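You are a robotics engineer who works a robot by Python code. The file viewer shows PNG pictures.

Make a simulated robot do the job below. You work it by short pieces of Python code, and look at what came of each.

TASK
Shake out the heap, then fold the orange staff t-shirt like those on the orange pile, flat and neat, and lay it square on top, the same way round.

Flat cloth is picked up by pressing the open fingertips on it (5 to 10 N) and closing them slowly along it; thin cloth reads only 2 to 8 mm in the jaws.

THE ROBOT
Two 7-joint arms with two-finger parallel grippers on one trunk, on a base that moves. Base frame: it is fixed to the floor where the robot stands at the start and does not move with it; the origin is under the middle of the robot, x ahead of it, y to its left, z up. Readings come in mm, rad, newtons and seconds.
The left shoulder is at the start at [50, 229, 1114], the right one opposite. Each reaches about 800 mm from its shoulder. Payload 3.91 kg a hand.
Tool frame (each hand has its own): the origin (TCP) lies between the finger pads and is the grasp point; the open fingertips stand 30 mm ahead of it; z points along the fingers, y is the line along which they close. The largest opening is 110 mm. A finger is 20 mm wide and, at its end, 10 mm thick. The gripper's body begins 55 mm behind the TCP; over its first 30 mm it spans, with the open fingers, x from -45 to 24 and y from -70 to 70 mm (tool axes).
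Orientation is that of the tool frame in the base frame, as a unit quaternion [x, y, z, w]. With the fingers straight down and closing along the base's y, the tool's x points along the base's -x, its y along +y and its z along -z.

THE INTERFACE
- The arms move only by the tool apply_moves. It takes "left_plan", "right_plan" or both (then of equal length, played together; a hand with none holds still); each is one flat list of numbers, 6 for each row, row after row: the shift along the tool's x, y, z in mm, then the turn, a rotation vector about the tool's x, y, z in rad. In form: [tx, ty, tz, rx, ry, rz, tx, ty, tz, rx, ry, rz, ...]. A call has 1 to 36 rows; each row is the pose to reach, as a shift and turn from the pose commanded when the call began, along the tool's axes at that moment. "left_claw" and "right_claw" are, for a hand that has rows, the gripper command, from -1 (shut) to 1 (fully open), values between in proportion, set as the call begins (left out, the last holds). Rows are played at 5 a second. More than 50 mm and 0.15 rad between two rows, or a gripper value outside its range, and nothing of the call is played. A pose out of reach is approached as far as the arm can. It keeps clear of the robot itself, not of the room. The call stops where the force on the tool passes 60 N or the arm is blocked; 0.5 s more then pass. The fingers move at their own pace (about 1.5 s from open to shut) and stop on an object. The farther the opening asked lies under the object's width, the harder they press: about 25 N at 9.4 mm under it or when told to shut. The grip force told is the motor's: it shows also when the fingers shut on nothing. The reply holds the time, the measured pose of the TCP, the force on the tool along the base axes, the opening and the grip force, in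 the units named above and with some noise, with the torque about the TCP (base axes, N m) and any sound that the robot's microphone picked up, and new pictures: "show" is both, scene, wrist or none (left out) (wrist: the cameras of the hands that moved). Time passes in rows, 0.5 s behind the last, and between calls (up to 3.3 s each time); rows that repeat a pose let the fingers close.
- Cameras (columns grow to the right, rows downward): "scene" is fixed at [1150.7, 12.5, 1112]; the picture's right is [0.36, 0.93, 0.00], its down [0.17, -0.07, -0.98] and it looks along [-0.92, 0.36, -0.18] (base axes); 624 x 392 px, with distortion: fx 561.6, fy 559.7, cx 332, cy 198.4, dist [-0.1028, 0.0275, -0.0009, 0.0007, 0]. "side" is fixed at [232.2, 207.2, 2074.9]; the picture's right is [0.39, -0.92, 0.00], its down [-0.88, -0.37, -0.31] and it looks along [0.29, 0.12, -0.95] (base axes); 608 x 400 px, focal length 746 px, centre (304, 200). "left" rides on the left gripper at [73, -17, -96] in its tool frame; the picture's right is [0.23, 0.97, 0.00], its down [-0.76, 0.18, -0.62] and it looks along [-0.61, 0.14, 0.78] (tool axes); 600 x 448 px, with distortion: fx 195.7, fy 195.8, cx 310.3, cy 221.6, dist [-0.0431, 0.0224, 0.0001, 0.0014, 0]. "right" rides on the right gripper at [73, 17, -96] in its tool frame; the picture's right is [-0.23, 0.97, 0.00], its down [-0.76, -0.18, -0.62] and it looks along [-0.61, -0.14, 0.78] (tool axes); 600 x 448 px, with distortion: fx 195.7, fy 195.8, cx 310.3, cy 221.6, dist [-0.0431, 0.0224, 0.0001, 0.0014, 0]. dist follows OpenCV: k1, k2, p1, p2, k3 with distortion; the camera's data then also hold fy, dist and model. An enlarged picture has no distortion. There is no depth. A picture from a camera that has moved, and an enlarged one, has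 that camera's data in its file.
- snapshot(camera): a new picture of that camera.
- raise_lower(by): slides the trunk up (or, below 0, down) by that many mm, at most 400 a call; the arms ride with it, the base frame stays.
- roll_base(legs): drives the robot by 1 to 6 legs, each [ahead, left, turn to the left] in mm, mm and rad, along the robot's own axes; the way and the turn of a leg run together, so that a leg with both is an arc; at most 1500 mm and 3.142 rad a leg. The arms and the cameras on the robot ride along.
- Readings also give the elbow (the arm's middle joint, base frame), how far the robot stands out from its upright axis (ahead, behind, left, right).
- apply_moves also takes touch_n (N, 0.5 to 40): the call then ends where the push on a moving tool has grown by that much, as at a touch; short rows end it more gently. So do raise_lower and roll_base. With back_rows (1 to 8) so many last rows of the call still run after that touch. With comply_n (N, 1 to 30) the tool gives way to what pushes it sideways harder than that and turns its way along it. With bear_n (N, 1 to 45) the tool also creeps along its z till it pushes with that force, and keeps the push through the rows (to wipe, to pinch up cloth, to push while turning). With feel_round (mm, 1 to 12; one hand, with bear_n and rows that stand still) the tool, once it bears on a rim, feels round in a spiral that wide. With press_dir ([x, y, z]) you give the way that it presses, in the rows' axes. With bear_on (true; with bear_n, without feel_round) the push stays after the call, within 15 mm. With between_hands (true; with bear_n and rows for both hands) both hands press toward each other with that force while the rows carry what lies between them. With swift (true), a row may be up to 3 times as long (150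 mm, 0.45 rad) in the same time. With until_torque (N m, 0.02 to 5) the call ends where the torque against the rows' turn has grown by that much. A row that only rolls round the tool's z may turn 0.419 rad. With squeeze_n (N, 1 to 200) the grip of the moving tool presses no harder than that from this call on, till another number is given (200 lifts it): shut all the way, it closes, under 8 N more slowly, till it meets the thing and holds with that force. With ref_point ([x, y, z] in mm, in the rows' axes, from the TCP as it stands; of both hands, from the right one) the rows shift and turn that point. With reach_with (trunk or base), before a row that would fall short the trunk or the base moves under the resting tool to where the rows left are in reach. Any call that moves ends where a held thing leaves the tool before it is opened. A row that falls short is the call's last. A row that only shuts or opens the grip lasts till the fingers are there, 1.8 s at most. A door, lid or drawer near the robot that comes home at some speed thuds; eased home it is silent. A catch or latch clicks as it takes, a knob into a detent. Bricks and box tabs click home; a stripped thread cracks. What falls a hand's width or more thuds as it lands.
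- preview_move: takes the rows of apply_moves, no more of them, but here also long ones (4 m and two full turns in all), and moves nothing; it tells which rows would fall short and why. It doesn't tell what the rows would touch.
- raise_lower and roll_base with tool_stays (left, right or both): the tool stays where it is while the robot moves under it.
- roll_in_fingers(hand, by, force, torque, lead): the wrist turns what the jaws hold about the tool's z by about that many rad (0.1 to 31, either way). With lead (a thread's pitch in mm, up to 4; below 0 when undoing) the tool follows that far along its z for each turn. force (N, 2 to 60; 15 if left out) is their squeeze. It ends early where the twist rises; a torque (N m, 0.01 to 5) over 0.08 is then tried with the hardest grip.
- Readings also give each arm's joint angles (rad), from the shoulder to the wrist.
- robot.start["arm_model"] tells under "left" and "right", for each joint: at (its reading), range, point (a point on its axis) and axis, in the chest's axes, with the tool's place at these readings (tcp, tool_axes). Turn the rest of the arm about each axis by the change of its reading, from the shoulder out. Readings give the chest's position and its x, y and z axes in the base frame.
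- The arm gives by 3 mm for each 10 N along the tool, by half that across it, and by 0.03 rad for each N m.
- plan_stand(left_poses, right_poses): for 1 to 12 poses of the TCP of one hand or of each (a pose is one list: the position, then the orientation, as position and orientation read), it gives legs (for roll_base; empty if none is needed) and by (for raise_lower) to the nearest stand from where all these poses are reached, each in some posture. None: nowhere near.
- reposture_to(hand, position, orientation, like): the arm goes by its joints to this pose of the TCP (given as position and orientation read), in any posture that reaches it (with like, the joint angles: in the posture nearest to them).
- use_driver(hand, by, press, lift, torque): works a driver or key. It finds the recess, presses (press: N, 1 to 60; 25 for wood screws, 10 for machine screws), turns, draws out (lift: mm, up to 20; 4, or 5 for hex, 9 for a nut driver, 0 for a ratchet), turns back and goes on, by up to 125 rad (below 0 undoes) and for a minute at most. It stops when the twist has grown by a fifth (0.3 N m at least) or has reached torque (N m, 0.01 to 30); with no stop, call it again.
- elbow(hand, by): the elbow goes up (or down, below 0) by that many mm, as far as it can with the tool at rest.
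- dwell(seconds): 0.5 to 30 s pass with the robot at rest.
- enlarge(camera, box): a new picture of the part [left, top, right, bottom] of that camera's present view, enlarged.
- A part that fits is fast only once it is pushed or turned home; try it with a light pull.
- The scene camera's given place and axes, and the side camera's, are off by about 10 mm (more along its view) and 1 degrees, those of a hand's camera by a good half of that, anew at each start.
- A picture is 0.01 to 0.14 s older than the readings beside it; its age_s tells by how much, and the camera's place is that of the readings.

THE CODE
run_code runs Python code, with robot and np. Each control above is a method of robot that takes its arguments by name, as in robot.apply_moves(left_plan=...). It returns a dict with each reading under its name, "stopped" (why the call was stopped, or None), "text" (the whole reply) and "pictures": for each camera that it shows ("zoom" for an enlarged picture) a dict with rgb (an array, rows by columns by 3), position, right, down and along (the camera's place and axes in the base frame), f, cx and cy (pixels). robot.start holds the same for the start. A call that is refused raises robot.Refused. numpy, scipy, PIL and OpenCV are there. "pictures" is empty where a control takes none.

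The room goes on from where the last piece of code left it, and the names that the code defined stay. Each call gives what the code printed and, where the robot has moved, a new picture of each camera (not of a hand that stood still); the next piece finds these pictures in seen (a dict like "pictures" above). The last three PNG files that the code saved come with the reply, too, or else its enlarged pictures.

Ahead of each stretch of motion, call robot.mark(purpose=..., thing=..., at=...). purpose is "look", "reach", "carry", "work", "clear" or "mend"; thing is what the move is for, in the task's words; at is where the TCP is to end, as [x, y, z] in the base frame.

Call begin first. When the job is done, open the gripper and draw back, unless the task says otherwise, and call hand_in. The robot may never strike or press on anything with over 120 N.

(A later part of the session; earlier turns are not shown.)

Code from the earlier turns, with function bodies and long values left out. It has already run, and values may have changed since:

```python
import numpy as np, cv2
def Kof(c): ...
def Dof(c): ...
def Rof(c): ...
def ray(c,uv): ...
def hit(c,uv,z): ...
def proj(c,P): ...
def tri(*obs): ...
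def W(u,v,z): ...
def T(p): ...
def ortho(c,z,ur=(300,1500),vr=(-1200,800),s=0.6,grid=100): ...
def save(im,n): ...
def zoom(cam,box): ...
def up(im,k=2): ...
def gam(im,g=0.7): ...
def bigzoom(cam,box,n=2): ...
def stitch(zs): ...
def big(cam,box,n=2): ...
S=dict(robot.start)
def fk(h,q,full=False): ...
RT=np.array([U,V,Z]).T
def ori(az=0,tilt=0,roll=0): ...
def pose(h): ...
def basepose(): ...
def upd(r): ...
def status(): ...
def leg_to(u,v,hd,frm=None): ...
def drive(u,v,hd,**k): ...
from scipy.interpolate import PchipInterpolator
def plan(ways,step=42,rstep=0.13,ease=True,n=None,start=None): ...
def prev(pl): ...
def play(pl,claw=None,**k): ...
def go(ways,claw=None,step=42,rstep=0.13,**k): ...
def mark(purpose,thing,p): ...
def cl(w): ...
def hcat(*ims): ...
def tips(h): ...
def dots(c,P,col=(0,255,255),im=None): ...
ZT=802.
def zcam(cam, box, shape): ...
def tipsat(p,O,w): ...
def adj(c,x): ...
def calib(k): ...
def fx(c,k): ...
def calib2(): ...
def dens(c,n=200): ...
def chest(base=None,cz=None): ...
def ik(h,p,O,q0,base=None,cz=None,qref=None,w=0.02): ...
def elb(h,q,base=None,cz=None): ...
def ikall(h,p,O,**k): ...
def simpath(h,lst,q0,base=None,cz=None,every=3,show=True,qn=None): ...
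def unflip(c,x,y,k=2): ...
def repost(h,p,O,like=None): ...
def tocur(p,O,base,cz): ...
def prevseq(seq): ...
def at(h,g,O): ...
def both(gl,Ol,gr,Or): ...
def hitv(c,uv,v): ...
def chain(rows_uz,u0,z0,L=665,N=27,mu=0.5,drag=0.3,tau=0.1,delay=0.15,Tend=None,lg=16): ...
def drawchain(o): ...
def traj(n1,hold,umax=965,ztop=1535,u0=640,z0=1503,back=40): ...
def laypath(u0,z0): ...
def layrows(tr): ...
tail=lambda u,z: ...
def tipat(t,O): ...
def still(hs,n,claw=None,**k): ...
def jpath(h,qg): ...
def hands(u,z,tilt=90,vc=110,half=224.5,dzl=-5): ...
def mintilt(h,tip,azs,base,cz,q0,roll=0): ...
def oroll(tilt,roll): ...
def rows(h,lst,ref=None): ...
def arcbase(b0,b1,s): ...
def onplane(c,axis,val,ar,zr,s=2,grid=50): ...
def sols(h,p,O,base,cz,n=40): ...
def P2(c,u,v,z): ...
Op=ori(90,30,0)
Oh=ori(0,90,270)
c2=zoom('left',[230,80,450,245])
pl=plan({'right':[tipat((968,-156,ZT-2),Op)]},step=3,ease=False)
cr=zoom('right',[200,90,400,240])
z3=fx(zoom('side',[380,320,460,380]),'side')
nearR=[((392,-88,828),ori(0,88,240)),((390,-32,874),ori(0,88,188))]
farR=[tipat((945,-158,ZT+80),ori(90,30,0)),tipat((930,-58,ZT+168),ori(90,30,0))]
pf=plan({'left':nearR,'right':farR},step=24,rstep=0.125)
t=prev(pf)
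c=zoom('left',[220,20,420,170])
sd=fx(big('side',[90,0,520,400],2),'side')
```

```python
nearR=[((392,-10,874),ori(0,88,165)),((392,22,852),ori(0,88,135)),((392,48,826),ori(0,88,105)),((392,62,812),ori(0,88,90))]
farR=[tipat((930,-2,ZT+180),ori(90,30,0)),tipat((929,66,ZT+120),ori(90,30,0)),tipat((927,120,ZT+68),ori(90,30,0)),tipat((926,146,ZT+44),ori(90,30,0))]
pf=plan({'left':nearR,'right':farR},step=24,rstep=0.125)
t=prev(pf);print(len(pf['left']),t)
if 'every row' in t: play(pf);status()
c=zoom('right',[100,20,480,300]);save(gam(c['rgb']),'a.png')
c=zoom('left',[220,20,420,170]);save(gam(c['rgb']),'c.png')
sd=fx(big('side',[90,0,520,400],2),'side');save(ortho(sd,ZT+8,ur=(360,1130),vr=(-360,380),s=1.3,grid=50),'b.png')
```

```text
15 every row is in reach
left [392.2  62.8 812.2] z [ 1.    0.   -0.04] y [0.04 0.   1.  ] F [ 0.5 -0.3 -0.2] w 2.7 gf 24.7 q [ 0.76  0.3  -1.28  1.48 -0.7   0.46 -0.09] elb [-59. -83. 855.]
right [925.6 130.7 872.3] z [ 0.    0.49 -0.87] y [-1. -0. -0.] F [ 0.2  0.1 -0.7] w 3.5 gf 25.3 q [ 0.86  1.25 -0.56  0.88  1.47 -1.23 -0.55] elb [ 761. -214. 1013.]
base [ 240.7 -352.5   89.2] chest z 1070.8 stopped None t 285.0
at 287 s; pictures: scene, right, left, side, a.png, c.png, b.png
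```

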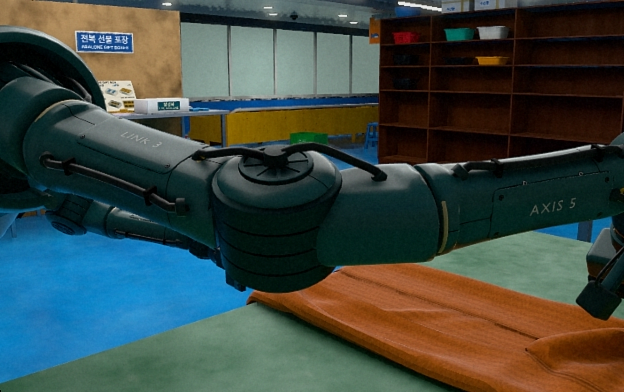

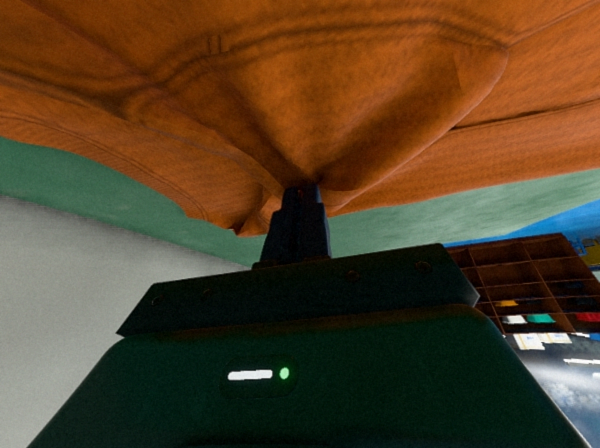

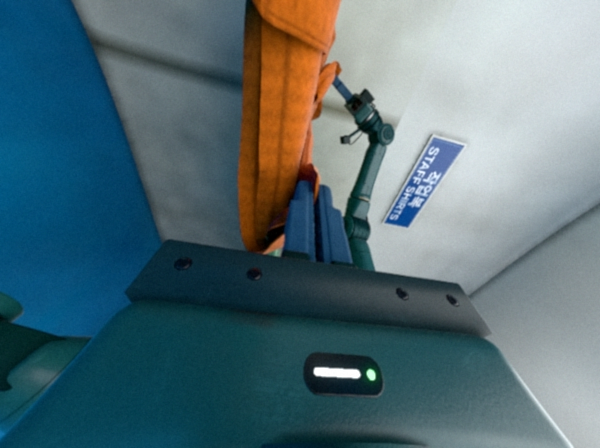

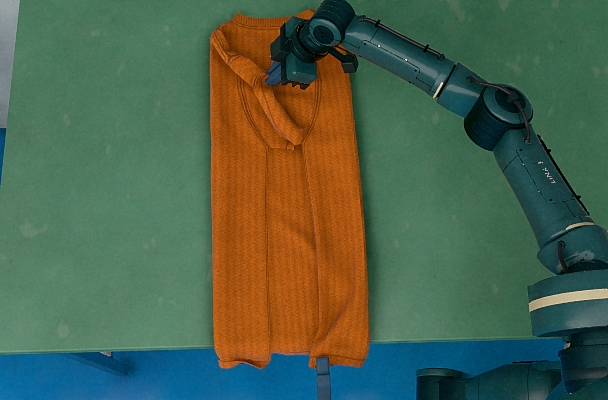

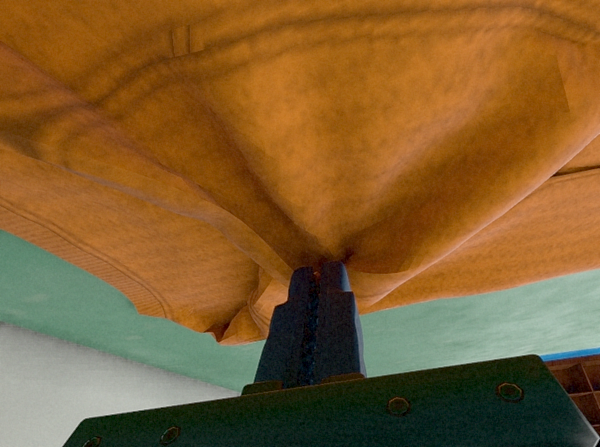

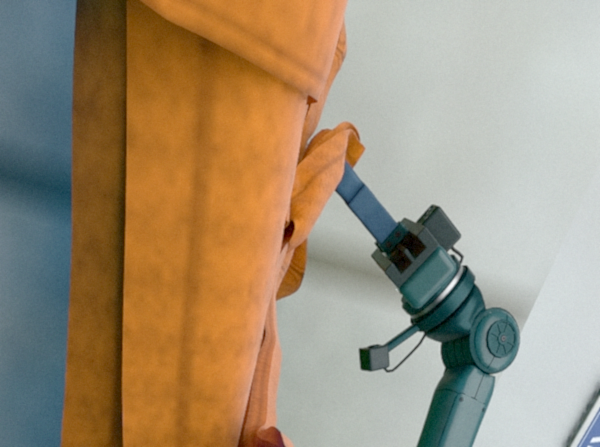

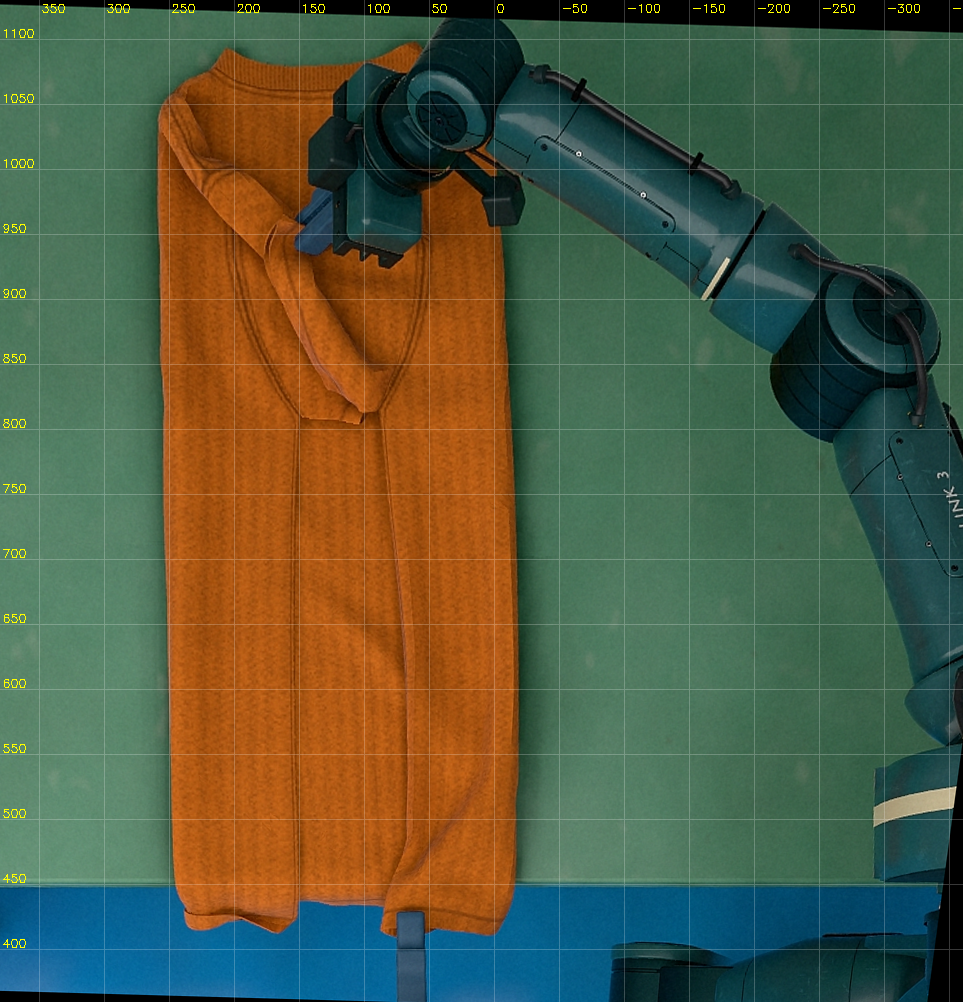

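```python
pf=plan({'left':[((388,71,811),ori(0,88,90))],'right':[tipat((937,161,ZT+38),ori(90,31,0))]},step=5)
t=prev(pf);print(len(pf['left']),t)
if 'every row' in t: play(pf);status()
cr=robot.snapshot(camera='right')['pictures']['right']
save(gam(ortho(cr,ZT+10,ur=(780,1120),vr=(-40,280),s=2.5,grid=50)),'a.png')
sd=fx(big('side',[90,0,520,400],2),'side');save(ortho(sd,ZT+8,ur=(360,1130),vr=(-160,380),s=1.3,grid=50),'b.png')
```

```text
5 every row is in reach
left [388.   70.4 811.2] z [ 1.    0.   -0.04] y [0.04 0.   1.  ] F [ 0.6 -0.5 -0.5] w 2.7 gf 25.1 q [ 0.76  0.3  -1.27  1.46 -0.69  0.48 -0.1 ] elb [-58. -82. 855.]
right [937.1 145.3 866. ] z [-0.    0.52 -0.86] y [-1. -0.  0.] F [-0.  -0.1 -0.6] w 3.5 gf 25.0 q [ 0.96  1.17 -0.57  0.72  1.42 -1.22 -0.65] elb [ 752. -189. 1009.]
base [ 240.7 -352.5   89.2] chest z 1070.8 stopped None t 288.1
at 289 s; pictures: scene, right, left, side, a.png, b.png
```

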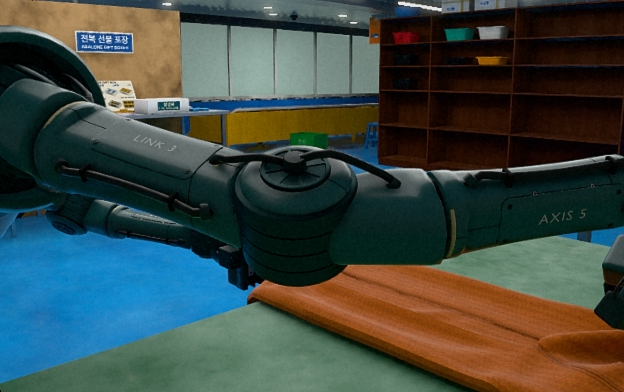

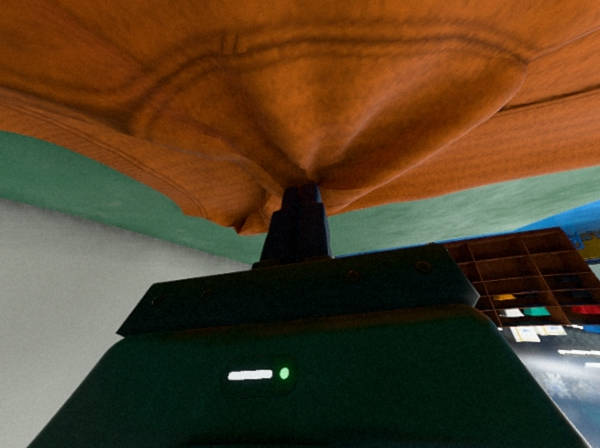

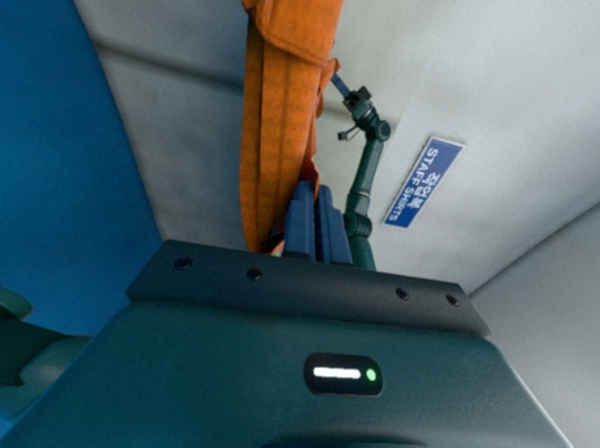

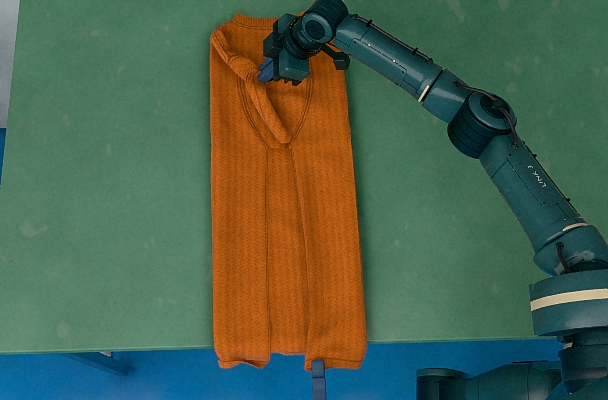

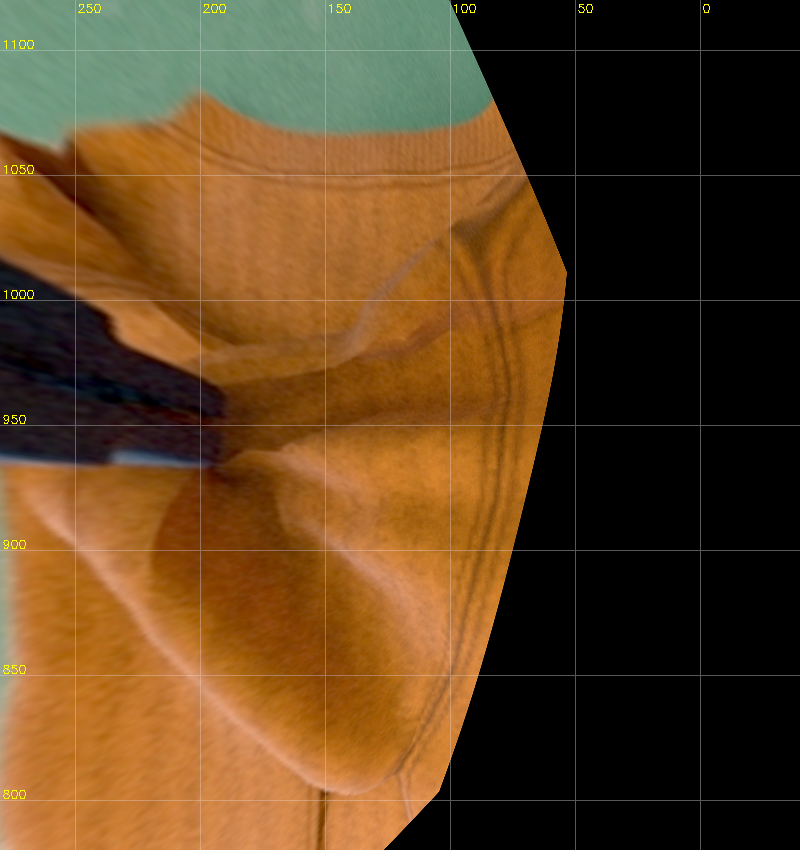

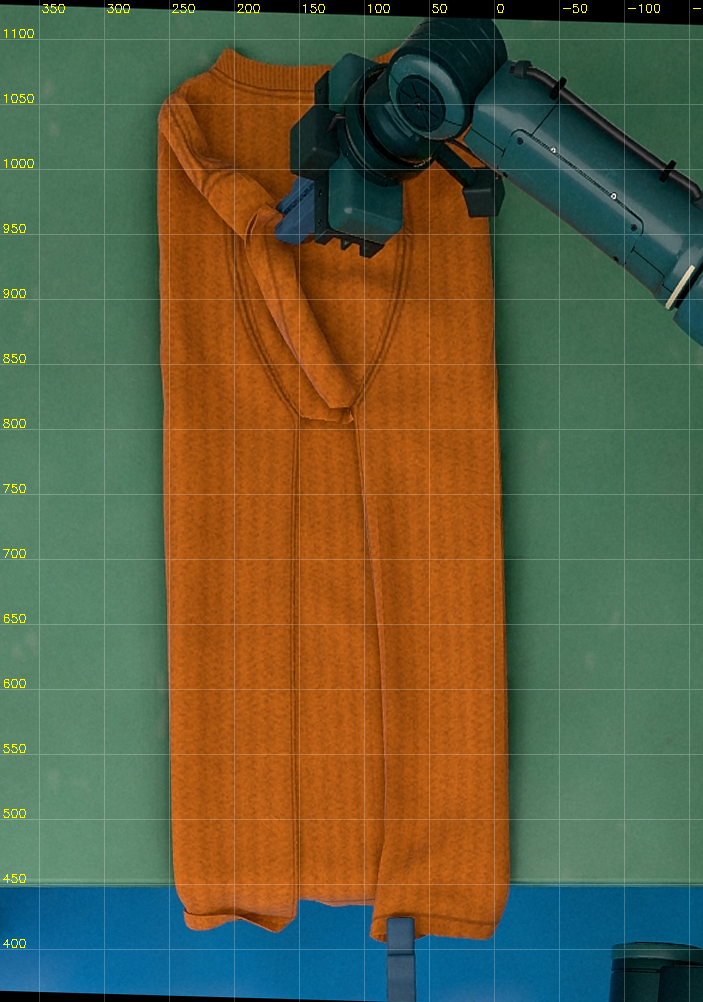

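```python
pl=plan({'left':[((373,70,811),None),((352,72,812),None)],'right':[tipat((937,155,ZT+52),ori(90,31,0)),tipat((905,110,ZT+125),ori(90,28,0))]},step=20)
pl={'left':[pose('left')]*4+pl['left'],'right':[tipat((936,161,ZT+z),ori(90,31,0)) for z in(33,31,31,31)]+pl['right']}
t=prev(pl);print(t)
mark('clear','orange staff t-shirt',pl['right'][-1][0])
if 'every row' in t: play(pl,claw={'left':cl(20),'right':cl(50)});status()
c=zoom('left',[220,20,420,170]);save(gam(c['rgb']),'c.png')
cr=robot.snapshot(camera='right')['pictures']['right']
save(gam(ortho(cr,ZT+14,ur=(780,1120),vr=(-40,280),s=2.5,grid=50)),'a.png')
sd=fx(big('side',[90,0,520,400],2),'side');save(ortho(sd,ZT+8,ur=(360,1130),vr=(-160,380),s=1.3,grid=50),'b.png')
```

```text
every row is in reach
left [351.7  72.3 811.3] z [ 1.   -0.   -0.03] y [ 0.03 -0.    1.  ] F [ 0.7 -0.6 -0.5] w 19.7 gf 0.0 q [ 0.73  0.39 -1.23  1.51 -0.68  0.54 -0.12] elb [-87. -92. 857.]
right [904.4  96.  953. ] z [ 0.    0.47 -0.88] y [-1.  0. -0.] F [ 0.3  0.3 -0.9] w 50.5 gf 0.1 q [ 0.85  1.43 -0.52  1.14  1.52 -1.38 -0.38] elb [ 776. -255. 1048.]
base [ 240.7 -352.5   89.2] chest z 1070.8 stopped None t 291.3
at 291 s; pictures: scene, right, left, side, c.png, a.png, b.png
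```

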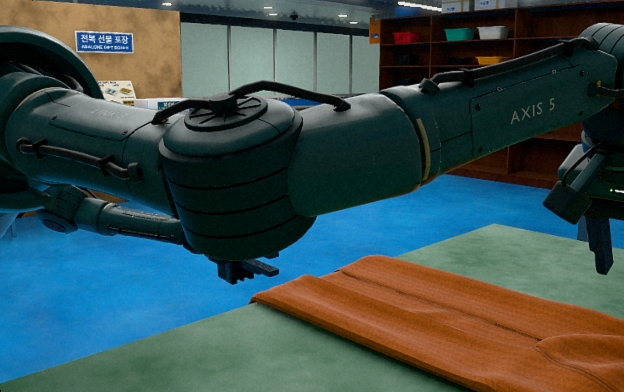

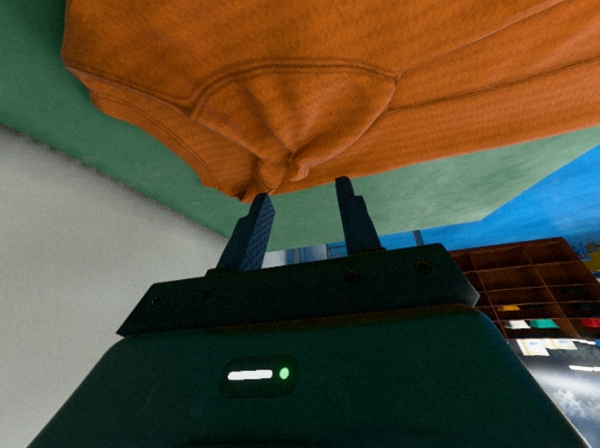

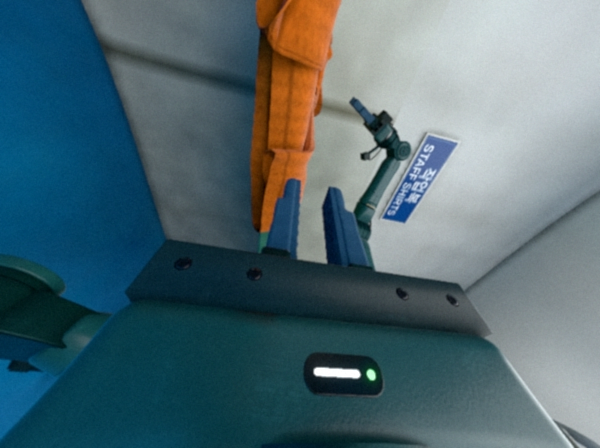

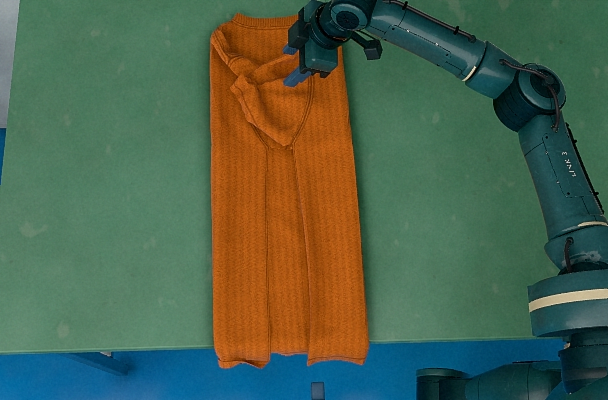

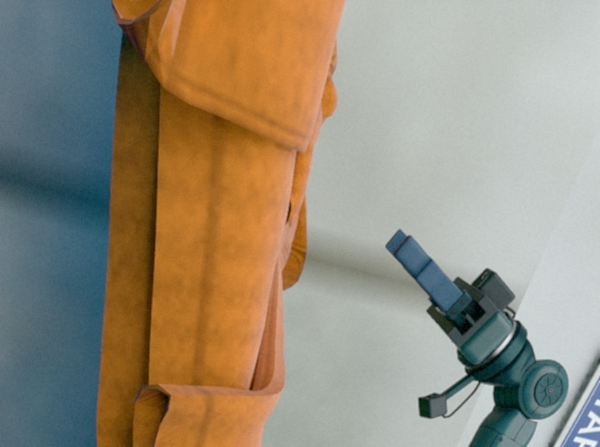

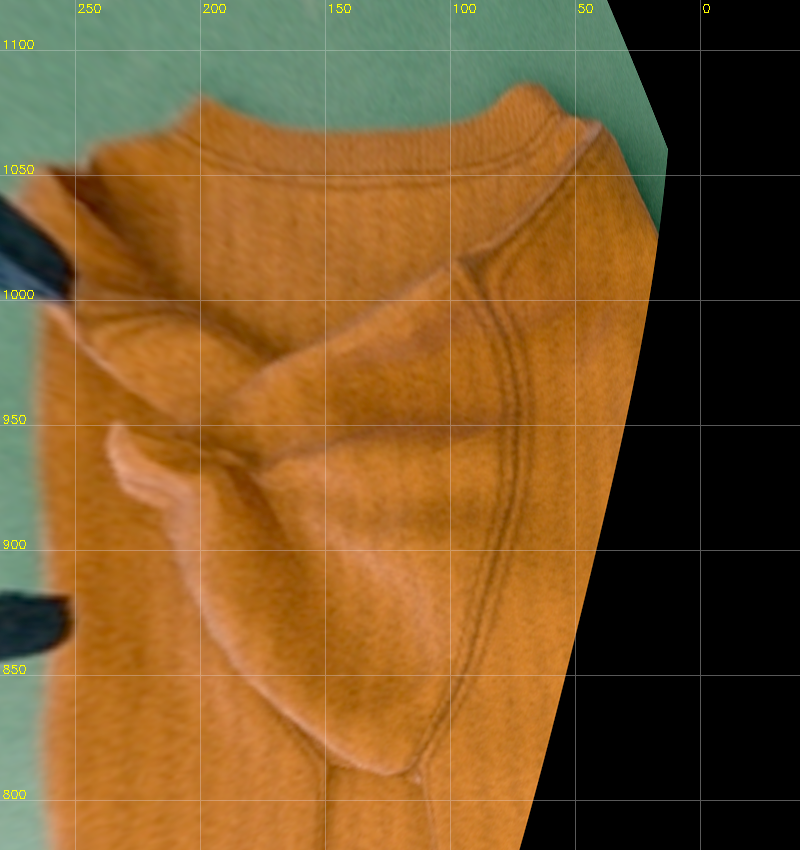

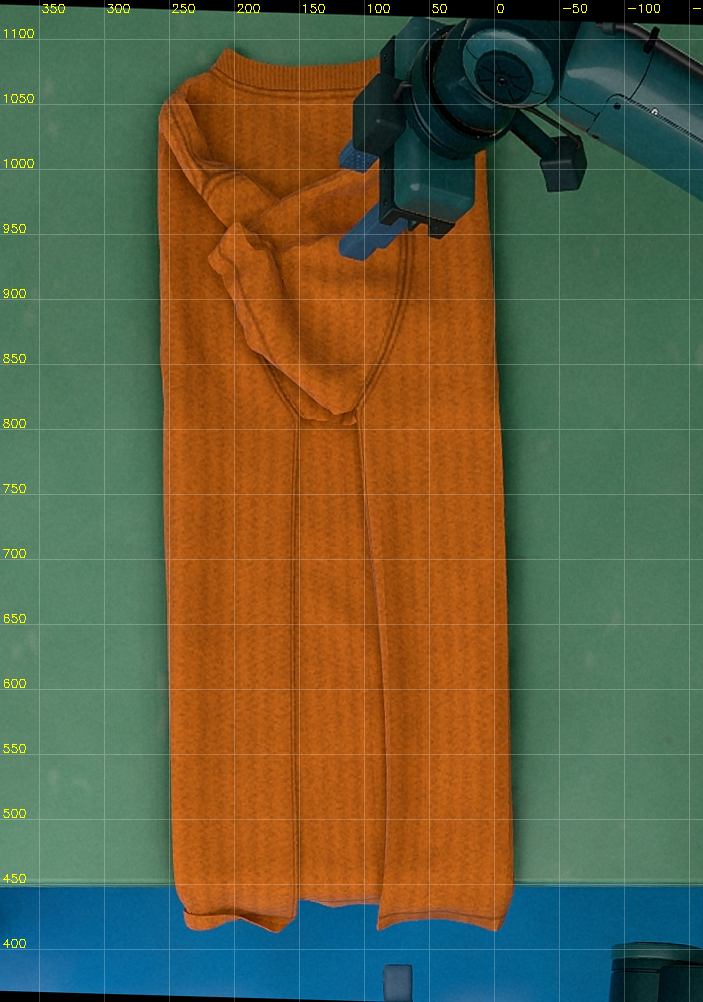

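```python
cr=zoom('right',[0,0,300,224]);save(gam(cr['rgb']),'a.png')
c=zoom('left',[295,70,345,175]);save(gam(c['rgb']),'c.png');print(c['rgb'].shape)
print(T(cr['position']),T(c['position']))
sc=fx(zoom('scene',[424,266,624,392]),'scene');save(gam(sc['rgb']),'b.png')
```

```text
(447, 600, 3)
[ 886.87264705  -12.92547533 1004.4       ] [256.07367983 145.73098674 798.3       ]
at 291 s; pictures: a.png, c.png, b.png
```

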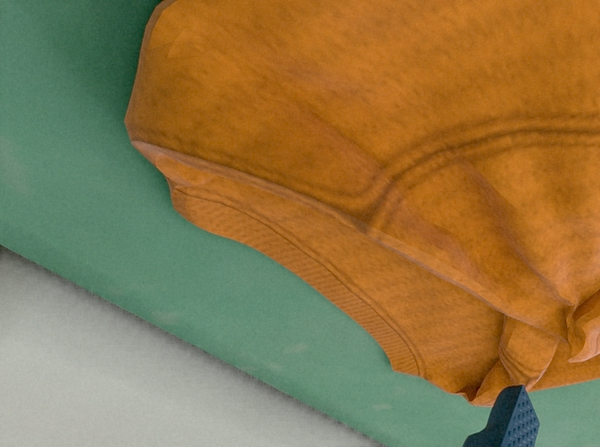

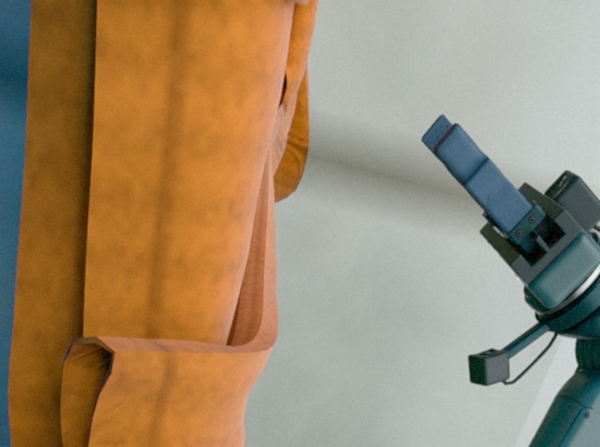

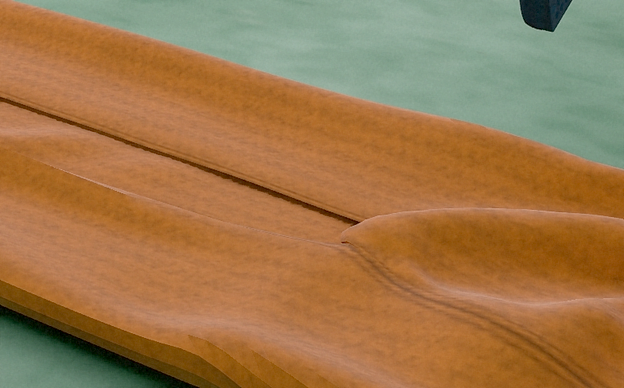

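```python
cl_=zoom('left',[290,30,370,190]);save(gam(cl_['rgb']),'c.png')
crf=zoom('right',[150,60,420,262]);save(gam(crf['rgb']),'a.png')
for uv in[(127,120),(133,142),(160,2),(372,232),(173,205),(393,370)]:
    print(uv,[T(hit(cr,uv,z)).round().tolist() for z in(810,825,840)])
p0=T(c['position'])
for uv,uu in[((318,8),900),((308,120),1000),((298,180),1050),((276,300),480),((290,90),820),((240,250),452)]:
    d=RT.T@ray(c,uv)[0];print(uv,(p0+d*((uu-p0[0])/d[0])).round(1))
# check: right fingertip seen by the left camera
d=RT.T@ray(c,(430,143))[0];print('tip',(p0+d*((875-p0[0])/d[0])).round(1),tips('right')@RT)
```

```text
(127, 120) [[1069.0, 36.0, 810.0], [1055.0, 32.0, 825.0], [1041.0, 28.0, 840.0]]
(133, 142) [[1076.0, 42.0, 810.0], [1062.0, 38.0, 825.0], [1047.0, 33.0, 840.0]]
(160, 2) [[1021.0, 15.0, 810.0], [1010.0, 13.0, 825.0], [1000.0, 11.0, 840.0]]
(372, 232) [[1017.0, 101.0, 810.0], [1007.0, 92.0, 825.0], [997.0, 83.0, 840.0]]
(173, 205) [[1091.0, 65.0, 810.0], [1075.0, 59.0, 825.0], [1060.0, 53.0, 840.0]]
(393, 370) [[1088.0, 206.0, 810.0], [1073.0, 189.0, 825.0], [1057.0, 172.0, 840.0]]
(318, 8) [900.  145.7 814.3]
(308, 120) [1000.    78.   827.5]
(298, 180) [1050.    29.3  832.4]
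(276, 300) [480.   84.6 809.3]
(290, 90) [820.  106.2 806.5]
(240, 250) [452.  100.8 797.6]
tip [875.   95.1 903.2] [[934.77743734 109.89051419 926.56115487]
 [874.27798773 110.10969563 926.42493366]]
at 291 s; pictures: c.png, a.png
```

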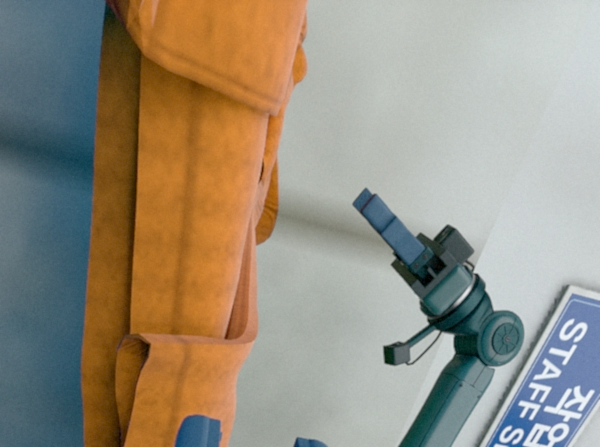

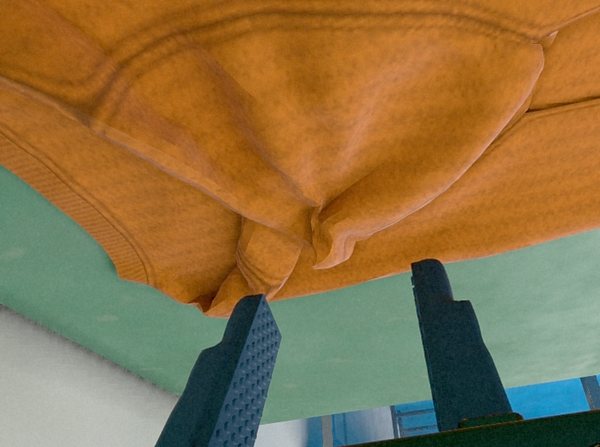

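```python
cz_=zoom('left',[312,95,342,125]);save(gam(cz_['rgb']),'c.png')
print(proj(cz_,W(1050,29.3,832.4)),proj(cz_,W(1000,78,827.5)))
pr=T(cr['position'])
for uv in[(127,120),(372,232),(250,180),(230,90)]:
    d=RT.T@ray(cr,uv)[0]
    out=[]
    for z in(815,830,845,860):
        P=pr+d*((z-pr[2])/d[2]);k=(P[0]-256)/(875-256)
        Pl=P+np.array([0,-7*k,-11-12*k])
        out.append((P.round().astype(int).tolist(),proj(cz_,W(*Pl)).round().astype(int).tolist()))
    print(uv,out)
```

```text
[196.00163511 250.11638846] [229.16287384  50.98389403]
(127, 120) [([1065, 35, 815], [29, 213]), ([1050, 31, 830], [81, 253]), ([1036, 27, 845], [134, 293]), ([1022, 23, 860], [189, 334])]
(372, 232) [([1014, 98, 815], [83, -57]), ([1004, 89, 830], [137, 9]), ([994, 81, 845], [191, 74]), ([984, 72, 860], [245, 140])]
(250, 180) [([1044, 63, 815], [52, 99]), ([1032, 57, 830], [105, 149]), ([1019, 51, 845], [158, 199]), ([1007, 45, 860], [212, 250])]
(230, 90) [([1020, 37, 815], [27, 232]), ([1009, 33, 830], [82, 272]), ([999, 29, 845], [137, 313]), ([988, 25, 860], [194, 354])]
at 291 s; pictures: c.png
```

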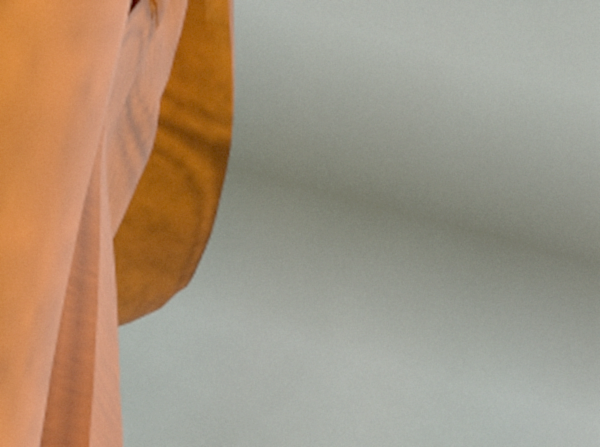

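```python
Os=ori(36,38,0)
ways=[tipat((952,80,ZT+78),ori(50,36,0)),tipat((972,76,ZT+44),Os)]
pa=plan({'right':ways},step=25);t=prev(pa);print(t)
stroke=[tipat((994,70,ZT+20),Os),tipat((1012,65,ZT+17),Os),tipat((1034,58,ZT+17),Os)]
ps=plan({'right':stroke},step=7,start={'right':ways[-1]});t2=prev({'right':pa['right']+ps['right']});print(t2)
mark('work','right shoulder of the orange staff t-shirt',stroke[-1][0])
if 'every row' in t2:
    play({'right':pa['right']+ps['right'][:3]},claw={'right':cl(40)});play({'right':ps['right'][3:]},touch_n=3);status()
cr=zoom('right',[100,40,480,300]);save(gam(cr['rgb']),'a.png')
cz_=zoom('left',[290,60,370,140]);save(gam(cz_['rgb']),'c.png')
sd=fx(big('side',[180,0,420,200],2),'side');save(ortho(sd,ZT+10,ur=(740,1130),vr=(-60,300),s=2.4,grid=50),'b.png')
```

```text
every row is in reach
every row is in reach
left [351.9  72.2 811.3] z [ 1.   -0.   -0.03] y [ 0.03 -0.01  1.  ] F [ 0.6 -0.4 -0.3] w 19.7 gf 0.0 q [ 0.73  0.39 -1.23  1.51 -0.68  0.54 -0.12] elb [-87. -92. 857.]
right [1019.5   46.8  843.1] z [ 0.5   0.36 -0.79] y [-0.59  0.81 -0.  ] F [-0.2  0.7 -0.4] w 40.5 gf 0.1 q [ 0.53  1.51 -0.72  1.1   1.19 -0.82  0.69] elb [ 779. -278. 1050.]
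base [ 240.7 -352.5   89.2] chest z 1070.8 stopped None t 297.1
at 297 s; pictures: scene, right, side, a.png, c.png, b.png
```

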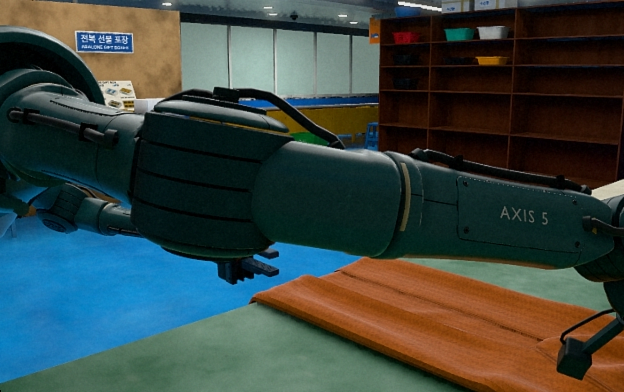

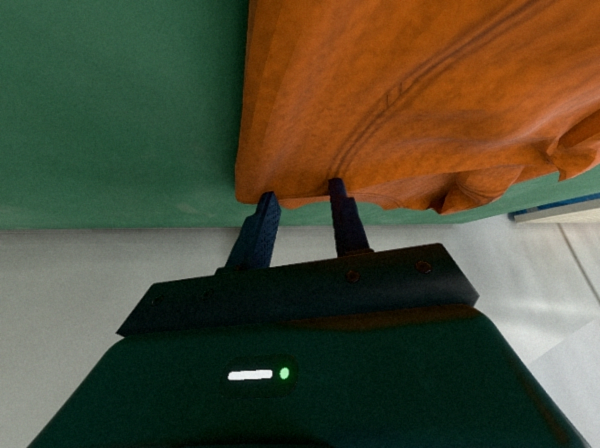

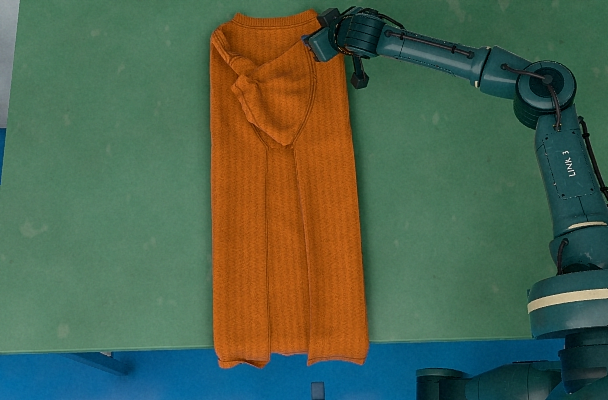

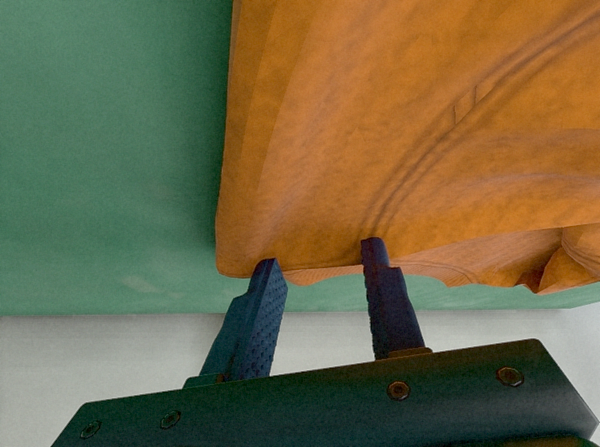

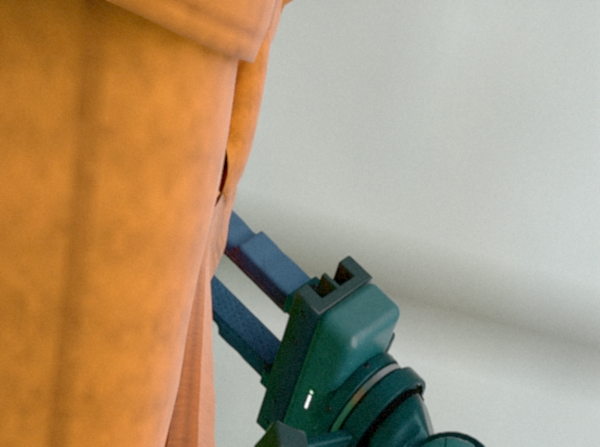

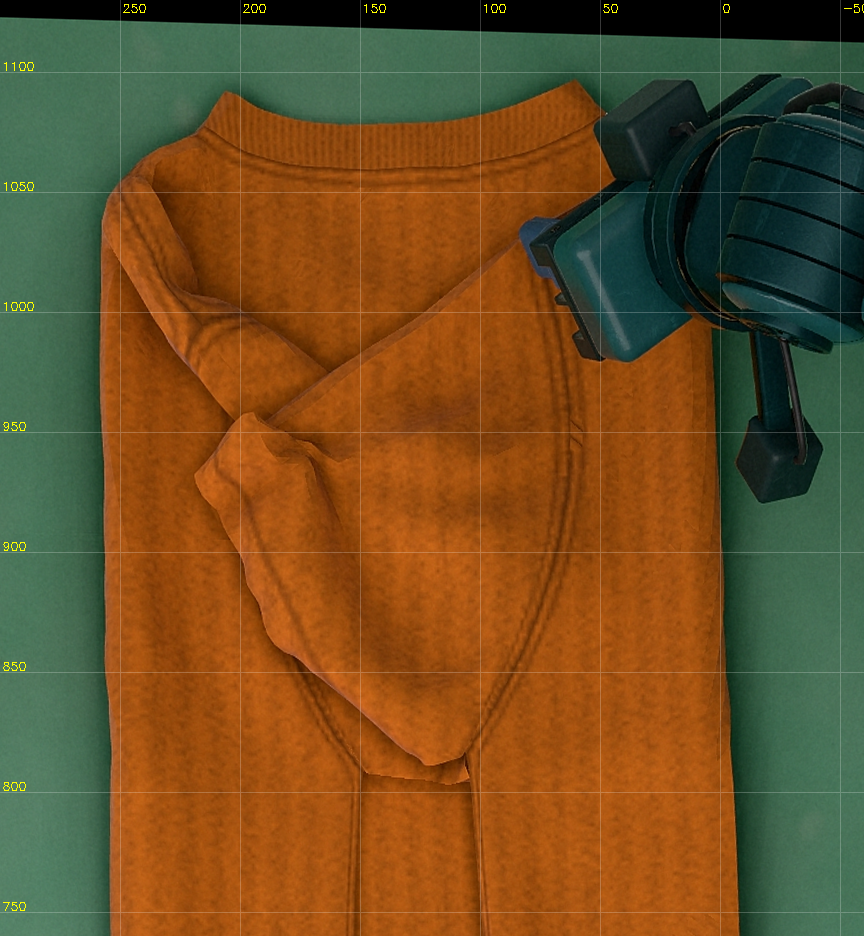

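```python
def H(u,z,tilt,vc=118,half=92,dzl=0):   # TCP based, cameras outward
    return {'left':(np.array([u,vc+half,z+dzl],float),ori(0,tilt,90)),'right':(np.array([u,vc-half,z],float),ori(0,tilt,-90))}
def HT(u,h,tilt,vc=118,half=92,dzl=0):  # fingertip based
    return {'left':tipat((u,vc+half,ZT+h+dzl),ori(0,tilt,90)),'right':tipat((u,vc-half,ZT+h),ori(0,tilt,-90))}
qc=np.array([-0.3,0.5,-0.8,2.0,-1.6,-0.6,0.3])
for cz in(1070,1130,1200):
  for ub in(-40,0,40):
    B=(ub,118,0);B3=(ub+230,118,0)
    seq=[(B,H(360,785,90)),(B,H(424,785,90)),(B,H(398,810,90)),(B,HT(400,100,65)),(B,HT(370,200,40)),(B,HT(345,295,20)),(B3,HT(575,295,20)),(B3,HT(680,180,10)),(B3,HT(800,20,0))]
    q=qc;res=[]
    for b,d in seq:
        q,e,a=ik('right',*d['right'],q,base=b,cz=cz);res.append(int(round(e+100*a)))
    print(cz,ub,res,q.round(2))
```

```text
1070 -40 [0, 0, 0, 0, 58, 166, 166, 110, 0] [ 1.12 -0.3   0.1   0.8  -0.23 -1.92 -1.42]
1070 0 [0, 0, 0, 12, 71, 180, 180, 122, 14] [ 0.96 -0.39  0.16  1.08 -0.4  -2.   -1.52]
1070 40 [0, 0, 0, 34, 90, 199, 199, 132, 43] [ 0.77 -0.39  0.04  1.35 -0.37 -2.   -1.52]
1130 -40 [0, 0, 0, 0, 27, 138, 138, 83, 0] [ 1.04 -0.29  0.09  0.74 -0.23 -1.79 -1.41]
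1130 0 [0, 0, 0, 0, 37, 151, 151, 94, 0] [ 0.86 -0.32  0.05  1.07 -0.26 -1.94 -1.45]
1130 40 [0, 0, 0, 7, 56, 166, 166, 102, 8] [ 0.71 -0.39  0.06  1.31 -0.37 -2.   -1.53]
1200 -40 [0, 0, 0, 0, 0, 102, 102, 49, 0] [ 1.02 -0.26  0.09  0.56 -0.21 -1.58 -1.39]
1200 0 [0, 0, 0, 0, 2, 111, 111, 59, 0] [ 0.79 -0.3   0.05  0.95 -0.25 -1.76 -1.43]
1200 40 [0, 0, 0, 0, 27, 123, 123, 66, 0] [ 0.63 -0.33  0.01  1.22 -0.28 -1.86 -1.46]
at 297 s; pictures: none, as the robot has not moved
```

```python
b0=basepose();cz0=S['chest position'][2]
def rel(d,B,cz=None): return {h:tocur(*d[h],B,cz or cz0) for h in d}
for cz in(1070,1140,1210):
  for ub in(-50,-10):
    B=(ub,118,0);B3=(ub+240,118,0)
    pre=rel(H(ub+400,790+cz-1070,90),B,cz)
    seq=[(b0,cz0,{'left':pose('left'),'right':tipat((990,50,ZT+110),ori(40,38,0))}),
         (b0,cz0,{'left':(np.array([280,60,815.]),ori(45,88,90)),'right':(np.array([650,60,930.]),ori(70,55,-40))}),
         (b0,cz0,{'left':(pre['left'][0],pre['left'][1]),'right':(np.array([400,40,900.]),ori(89,80,-80))})]
    seq+=[(b,cz,d) for b,d in[(B,H(360,785,90)),(B,H(424,785,90)),(B,H(398,810,90)),(B,HT(400,100,72)),(B,HT(370,200,58)),(B,HT(345,295,50)),(B3,HT(585,295,50)),(B3,HT(690,180,32)),(B3,HT(760,80,12)),(B3,HT(800,20,0))]]
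    print(cz,ub,prevseq(seq)[:520].replace('\n',' | '))
```

```text
1070 -50 left hand would fall short: row 8, 9, 10, 11, 12, 13 (row 8: the arm would meet the robot's body; short by 20.0 mm and 0.052 rad; another posture of the arm reaches the last pose; with reach_with the robot looks for a place from which the rows are in reach) | right hand would fall short: row 3, 4, 8, 9, 10, 11, 12, 13 (row 3: joint 4 at its end (1 is at the shoulder); short by 211.0 mm and 0.838 rad; another posture of the arm reaches the last pose; with reach_with the robot looks for a place from which the rows are 
1070 -10 left hand would fall short: row 8, 9, 10, 11, 12, 13 (row 8: joint 4 at its end (1 is at the shoulder); short by 111.0 mm and 0.262 rad; another posture of the arm reaches the last pose; with reach_with the robot looks for a place from which the rows are in reach) | right hand would fall short: row 3, 4, 5, 7, 8, 9, 10, 11, 12, 13 (row 3: joint 4 at its end (1 is at the shoulder); short by 211.0 mm and 0.838 rad; another posture of the arm reaches the last pose; with reach_with the robot looks for a place from which 
1140 -50 left hand would fall short: row 9, 10, 11, 12, 13 (row 9: the arm would meet the robot's body; short by 83.0 mm and 0.122 rad; another posture of the arm reaches the last pose; with reach_with the robot looks for a place from which the rows are in reach) | right hand would fall short: row 3, 4 (row 3: joint 4 at its end (1 is at the shoulder); short by 211.0 mm and 0.838 rad; another posture of the arm reaches the last pose; with reach_with the robot looks for a place from which the rows are in reach)
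1140 -10 left hand would fall short: row 8, 9, 10, 11, 12, 13 (row 8: joint 4 at its end (1 is at the shoulder); short by 66.0 mm and 0.157 rad; another posture of the arm reaches the last pose; with reach_with the robot looks for a place from which the rows are in reach) | right hand would fall short: row 3, 4, 8, 9, 10, 11, 12, 13 (row 3: joint 4 at its end (1 is at the shoulder); short by 211.0 mm and 0.838 rad; another posture of the arm reaches the last pose; with reach_with the robot looks for a place from which the row
1210 -50 left hand would fall short: row 9, 10, 11 (row 9: joint 4, 6 at its end (1 is at the shoulder); short by 46.0 mm and 0.07 rad; another posture of the arm reaches the last pose; with reach_with the robot looks for a place from which the rows are in reach) | right hand would fall short: row 3, 4, 9, 10, 11 (row 3: joint 4 at its end (1 is at the shoulder); short by 211.0 mm and 0.838 rad; another posture of the arm reaches the last pose; with reach_with the robot looks for a place from which the rows are in reach)
1210 -10 left hand would fall short: row 4, 8, 9, 10, 11 (row 4: the arm would meet the robot's body; short by 62.0 mm and 0.0 rad; another posture of the arm reaches the last pose; with reach_with the robot looks for a place from which the rows are in reach) | right hand would fall short: row 3, 4, 5, 8, 9, 10, 11 (row 3: joint 4 at its end (1 is at the shoulder); short by 211.0 mm and 0.838 rad; another posture of the arm reaches the last pose; with reach_with the robot looks for a place from which the rows are in reach)
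at 297 s; pictures: scene, side
```

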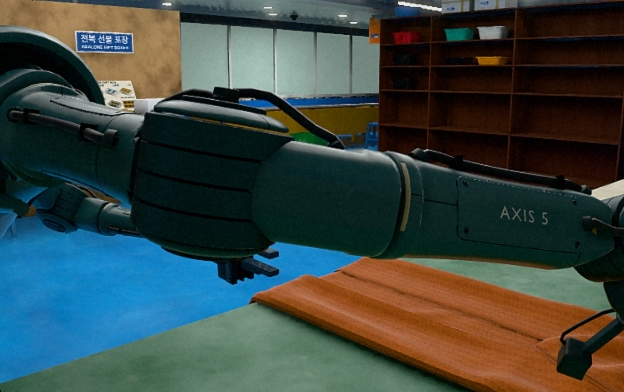

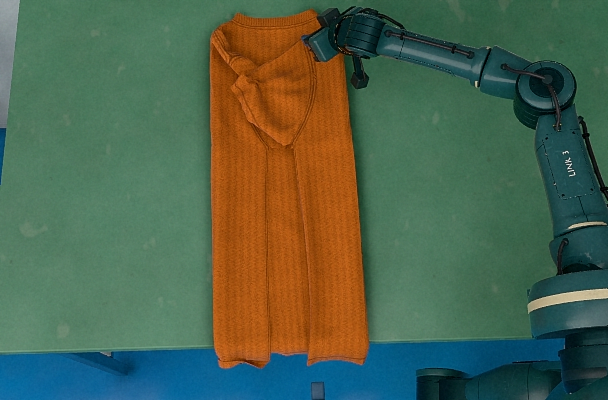

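```python
def short(t): return ' | '.join(l[:150] for l in t.split('\n'))
for cz in(1230,1260):
  for ub in(-90,-60):
   for ta in(30,42):
    B=(ub,118,0);B3=(ub+240,118,0);dz=cz-cz0
    pre=rel(H(ub+440,790,90),B,cz0)
    seq=[(b0,cz,{'left':(np.array([290,130,930.]),ori(35,88,90)),'right':(np.array([700,130,980.]),ori(65,50,-30))}),
         (b0,cz,{'left':(np.array([190,130,850.]),ori(70,88,90)),'right':(np.array([430,130,900.]),ori(85,75,-70))}),
         (b0,cz,pre)]
    seq+=[(b,cz,d) for b,d in[(B,H(424,785,90)),(B,H(398,810,90)),(B,HT(400,100,68)),(B,HT(370,200,ta+12)),(B,HT(345,295,ta)),(B3,HT(585,295,ta)),(B3,HT(690,180,25)),(B3,HT(760,80,22)),(B3,HT(800,25,22))]]
    print(cz,ub,ta,short(prevseq(seq)))
```

```text
1230 -90 30 left hand would fall short: row 7, 8, 9, 10, 11, 12 (row 7: joint 5, 7 at its end (1 is at the shoulder); short by 100.0 mm and 0.454 rad; another pos
1230 -90 42 left hand would fall short: row 7, 8, 9, 10, 11, 12 (row 7: joint 5, 7 at its end (1 is at the shoulder); short by 87.0 mm and 0.209 rad; another post
1230 -60 30 left hand would fall short: row 7, 8, 9, 10, 11, 12 (row 7: joint 5, 7 at its end (1 is at the shoulder); short by 94.0 mm and 0.419 rad; another post
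1230 -60 42 left hand would fall short: row 7, 8, 9, 10, 11, 12 (row 7: joint 5, 7 at its end (1 is at the shoulder); short by 80.0 mm and 0.192 rad; another post
1260 -90 30 left hand would fall short: row 7, 8, 9, 10, 11, 12 (row 7: joint 5, 7 at its end (1 is at the shoulder); short by 90.0 mm and 0.401 rad; another post
1260 -90 42 left hand would fall short: row 7, 8, 9, 10, 11, 12 (row 7: joint 5, 7 at its end (1 is at the shoulder); short by 74.0 mm and 0.175 rad; another post
1260 -60 30 left hand would fall short: row 7, 8, 9, 10, 11, 12 (row 7: joint 5, 7 at its end (1 is at the shoulder); short by 84.0 mm and 0.349 rad; another post
1260 -60 42 left hand would fall short: row 7, 8, 9, 10, 11, 12 (row 7: joint 5, 7 at its end (1 is at the shoulder); short by 65.0 mm and 0.157 rad; another post
at 297 s; pictures: scene, side
```

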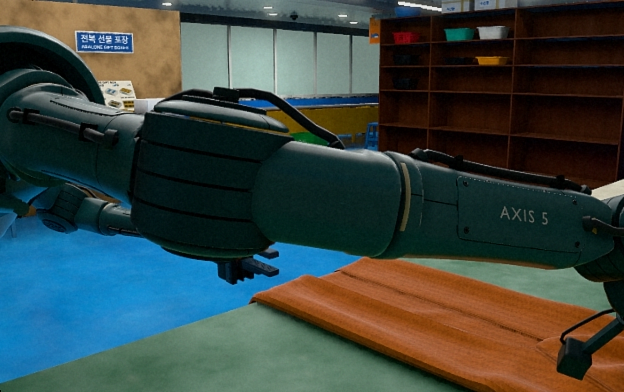

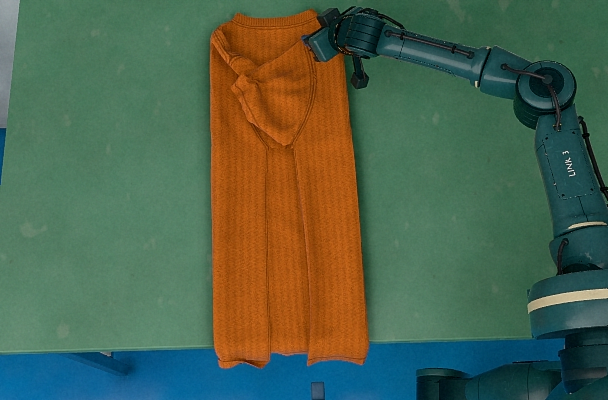

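```python
def fkT(h,q,base=None,cz=None):
    c,Rc=chest(base,cz);p,O=fk(h,q);return c+Rc@p,Rc@O
def jrows(h,qs,n,base=None,cz=None):
    qs=np.array(qs);d=np.r_[0,np.cumsum(np.linalg.norm(np.diff(qs,axis=0),axis=1))]
    F=PchipInterpolator(d/d[-1],qs);return [fkT(h,F(s),base,cz) for s in np.linspace(0,1,n+1)[1:]]
cz=1245;ub=-70;B=(ub,118,0);B3=(ub+240,118,0)
pre=rel(H(ub+430,790,90),B,cz0)
qL=np.array(S['left_joint angles']);qR=np.array(S['right_joint angles'])
qLg,e,a=ik('left',*pre['left'],qc,cz=cz,w=0.004);print(qLg.round(2),e,a)
qRg,e,a=ik('right',*pre['right'],qc,cz=cz,w=0.004);print(qRg.round(2),e,a)
JL=jrows('left',[qL,qLg],14,cz=cz)
print([np.round(p).tolist() for p,O in JL[::2]])
JR=plan({'right':[(np.array([700,110,980.]),ori(65,50,-30)),(np.array([420,110,905.]),ori(85,75,-70)),pre['right']]},start={'right':(pose('right')[0]+[0,0,cz-cz0],pose('right')[1])},n=14,ease=False)['right']
rest=[(b,cz,d) for b,d in[(B,H(424,785,90)),(B,H(398,810,90)),(B,HT(400,100,68)),(B,HT(370,200,45)),(B,HT(345,295,32)),(B3,HT(585,295,32)),(B3,HT(690,180,25)),(B3,HT(760,80,22)),(B3,HT(800,25,22))]]
print(short(prevseq([(b0,cz,{'left':l,'right':r}) for l,r in zip(JL,JR)]+rest)))
```

```text
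[-0.02  0.21 -0.86  1.29 -1.82 -0.9   0.59] 0.00117259869627211 7.689151369742504e-06
[-0.02  0.21 -0.86  1.29 -1.82 -0.9   0.59] 0.0011733926172908442 7.692765717452213e-06
[[351.0, 84.0, 963.0], [339.0, 111.0, 920.0], [317.0, 130.0, 881.0], [286.0, 140.0, 848.0], [249.0, 138.0, 822.0], [210.0, 123.0, 803.0], [172.0, 97.0, 792.0]]
left hand would fall short: row 18, 19, 20, 21, 22, 23 (row 18: joint 5, 7 at its end (1 is at the shoulder); short by 88.0 mm and 0.349 rad; another
at 297 s; pictures: scene, side
```

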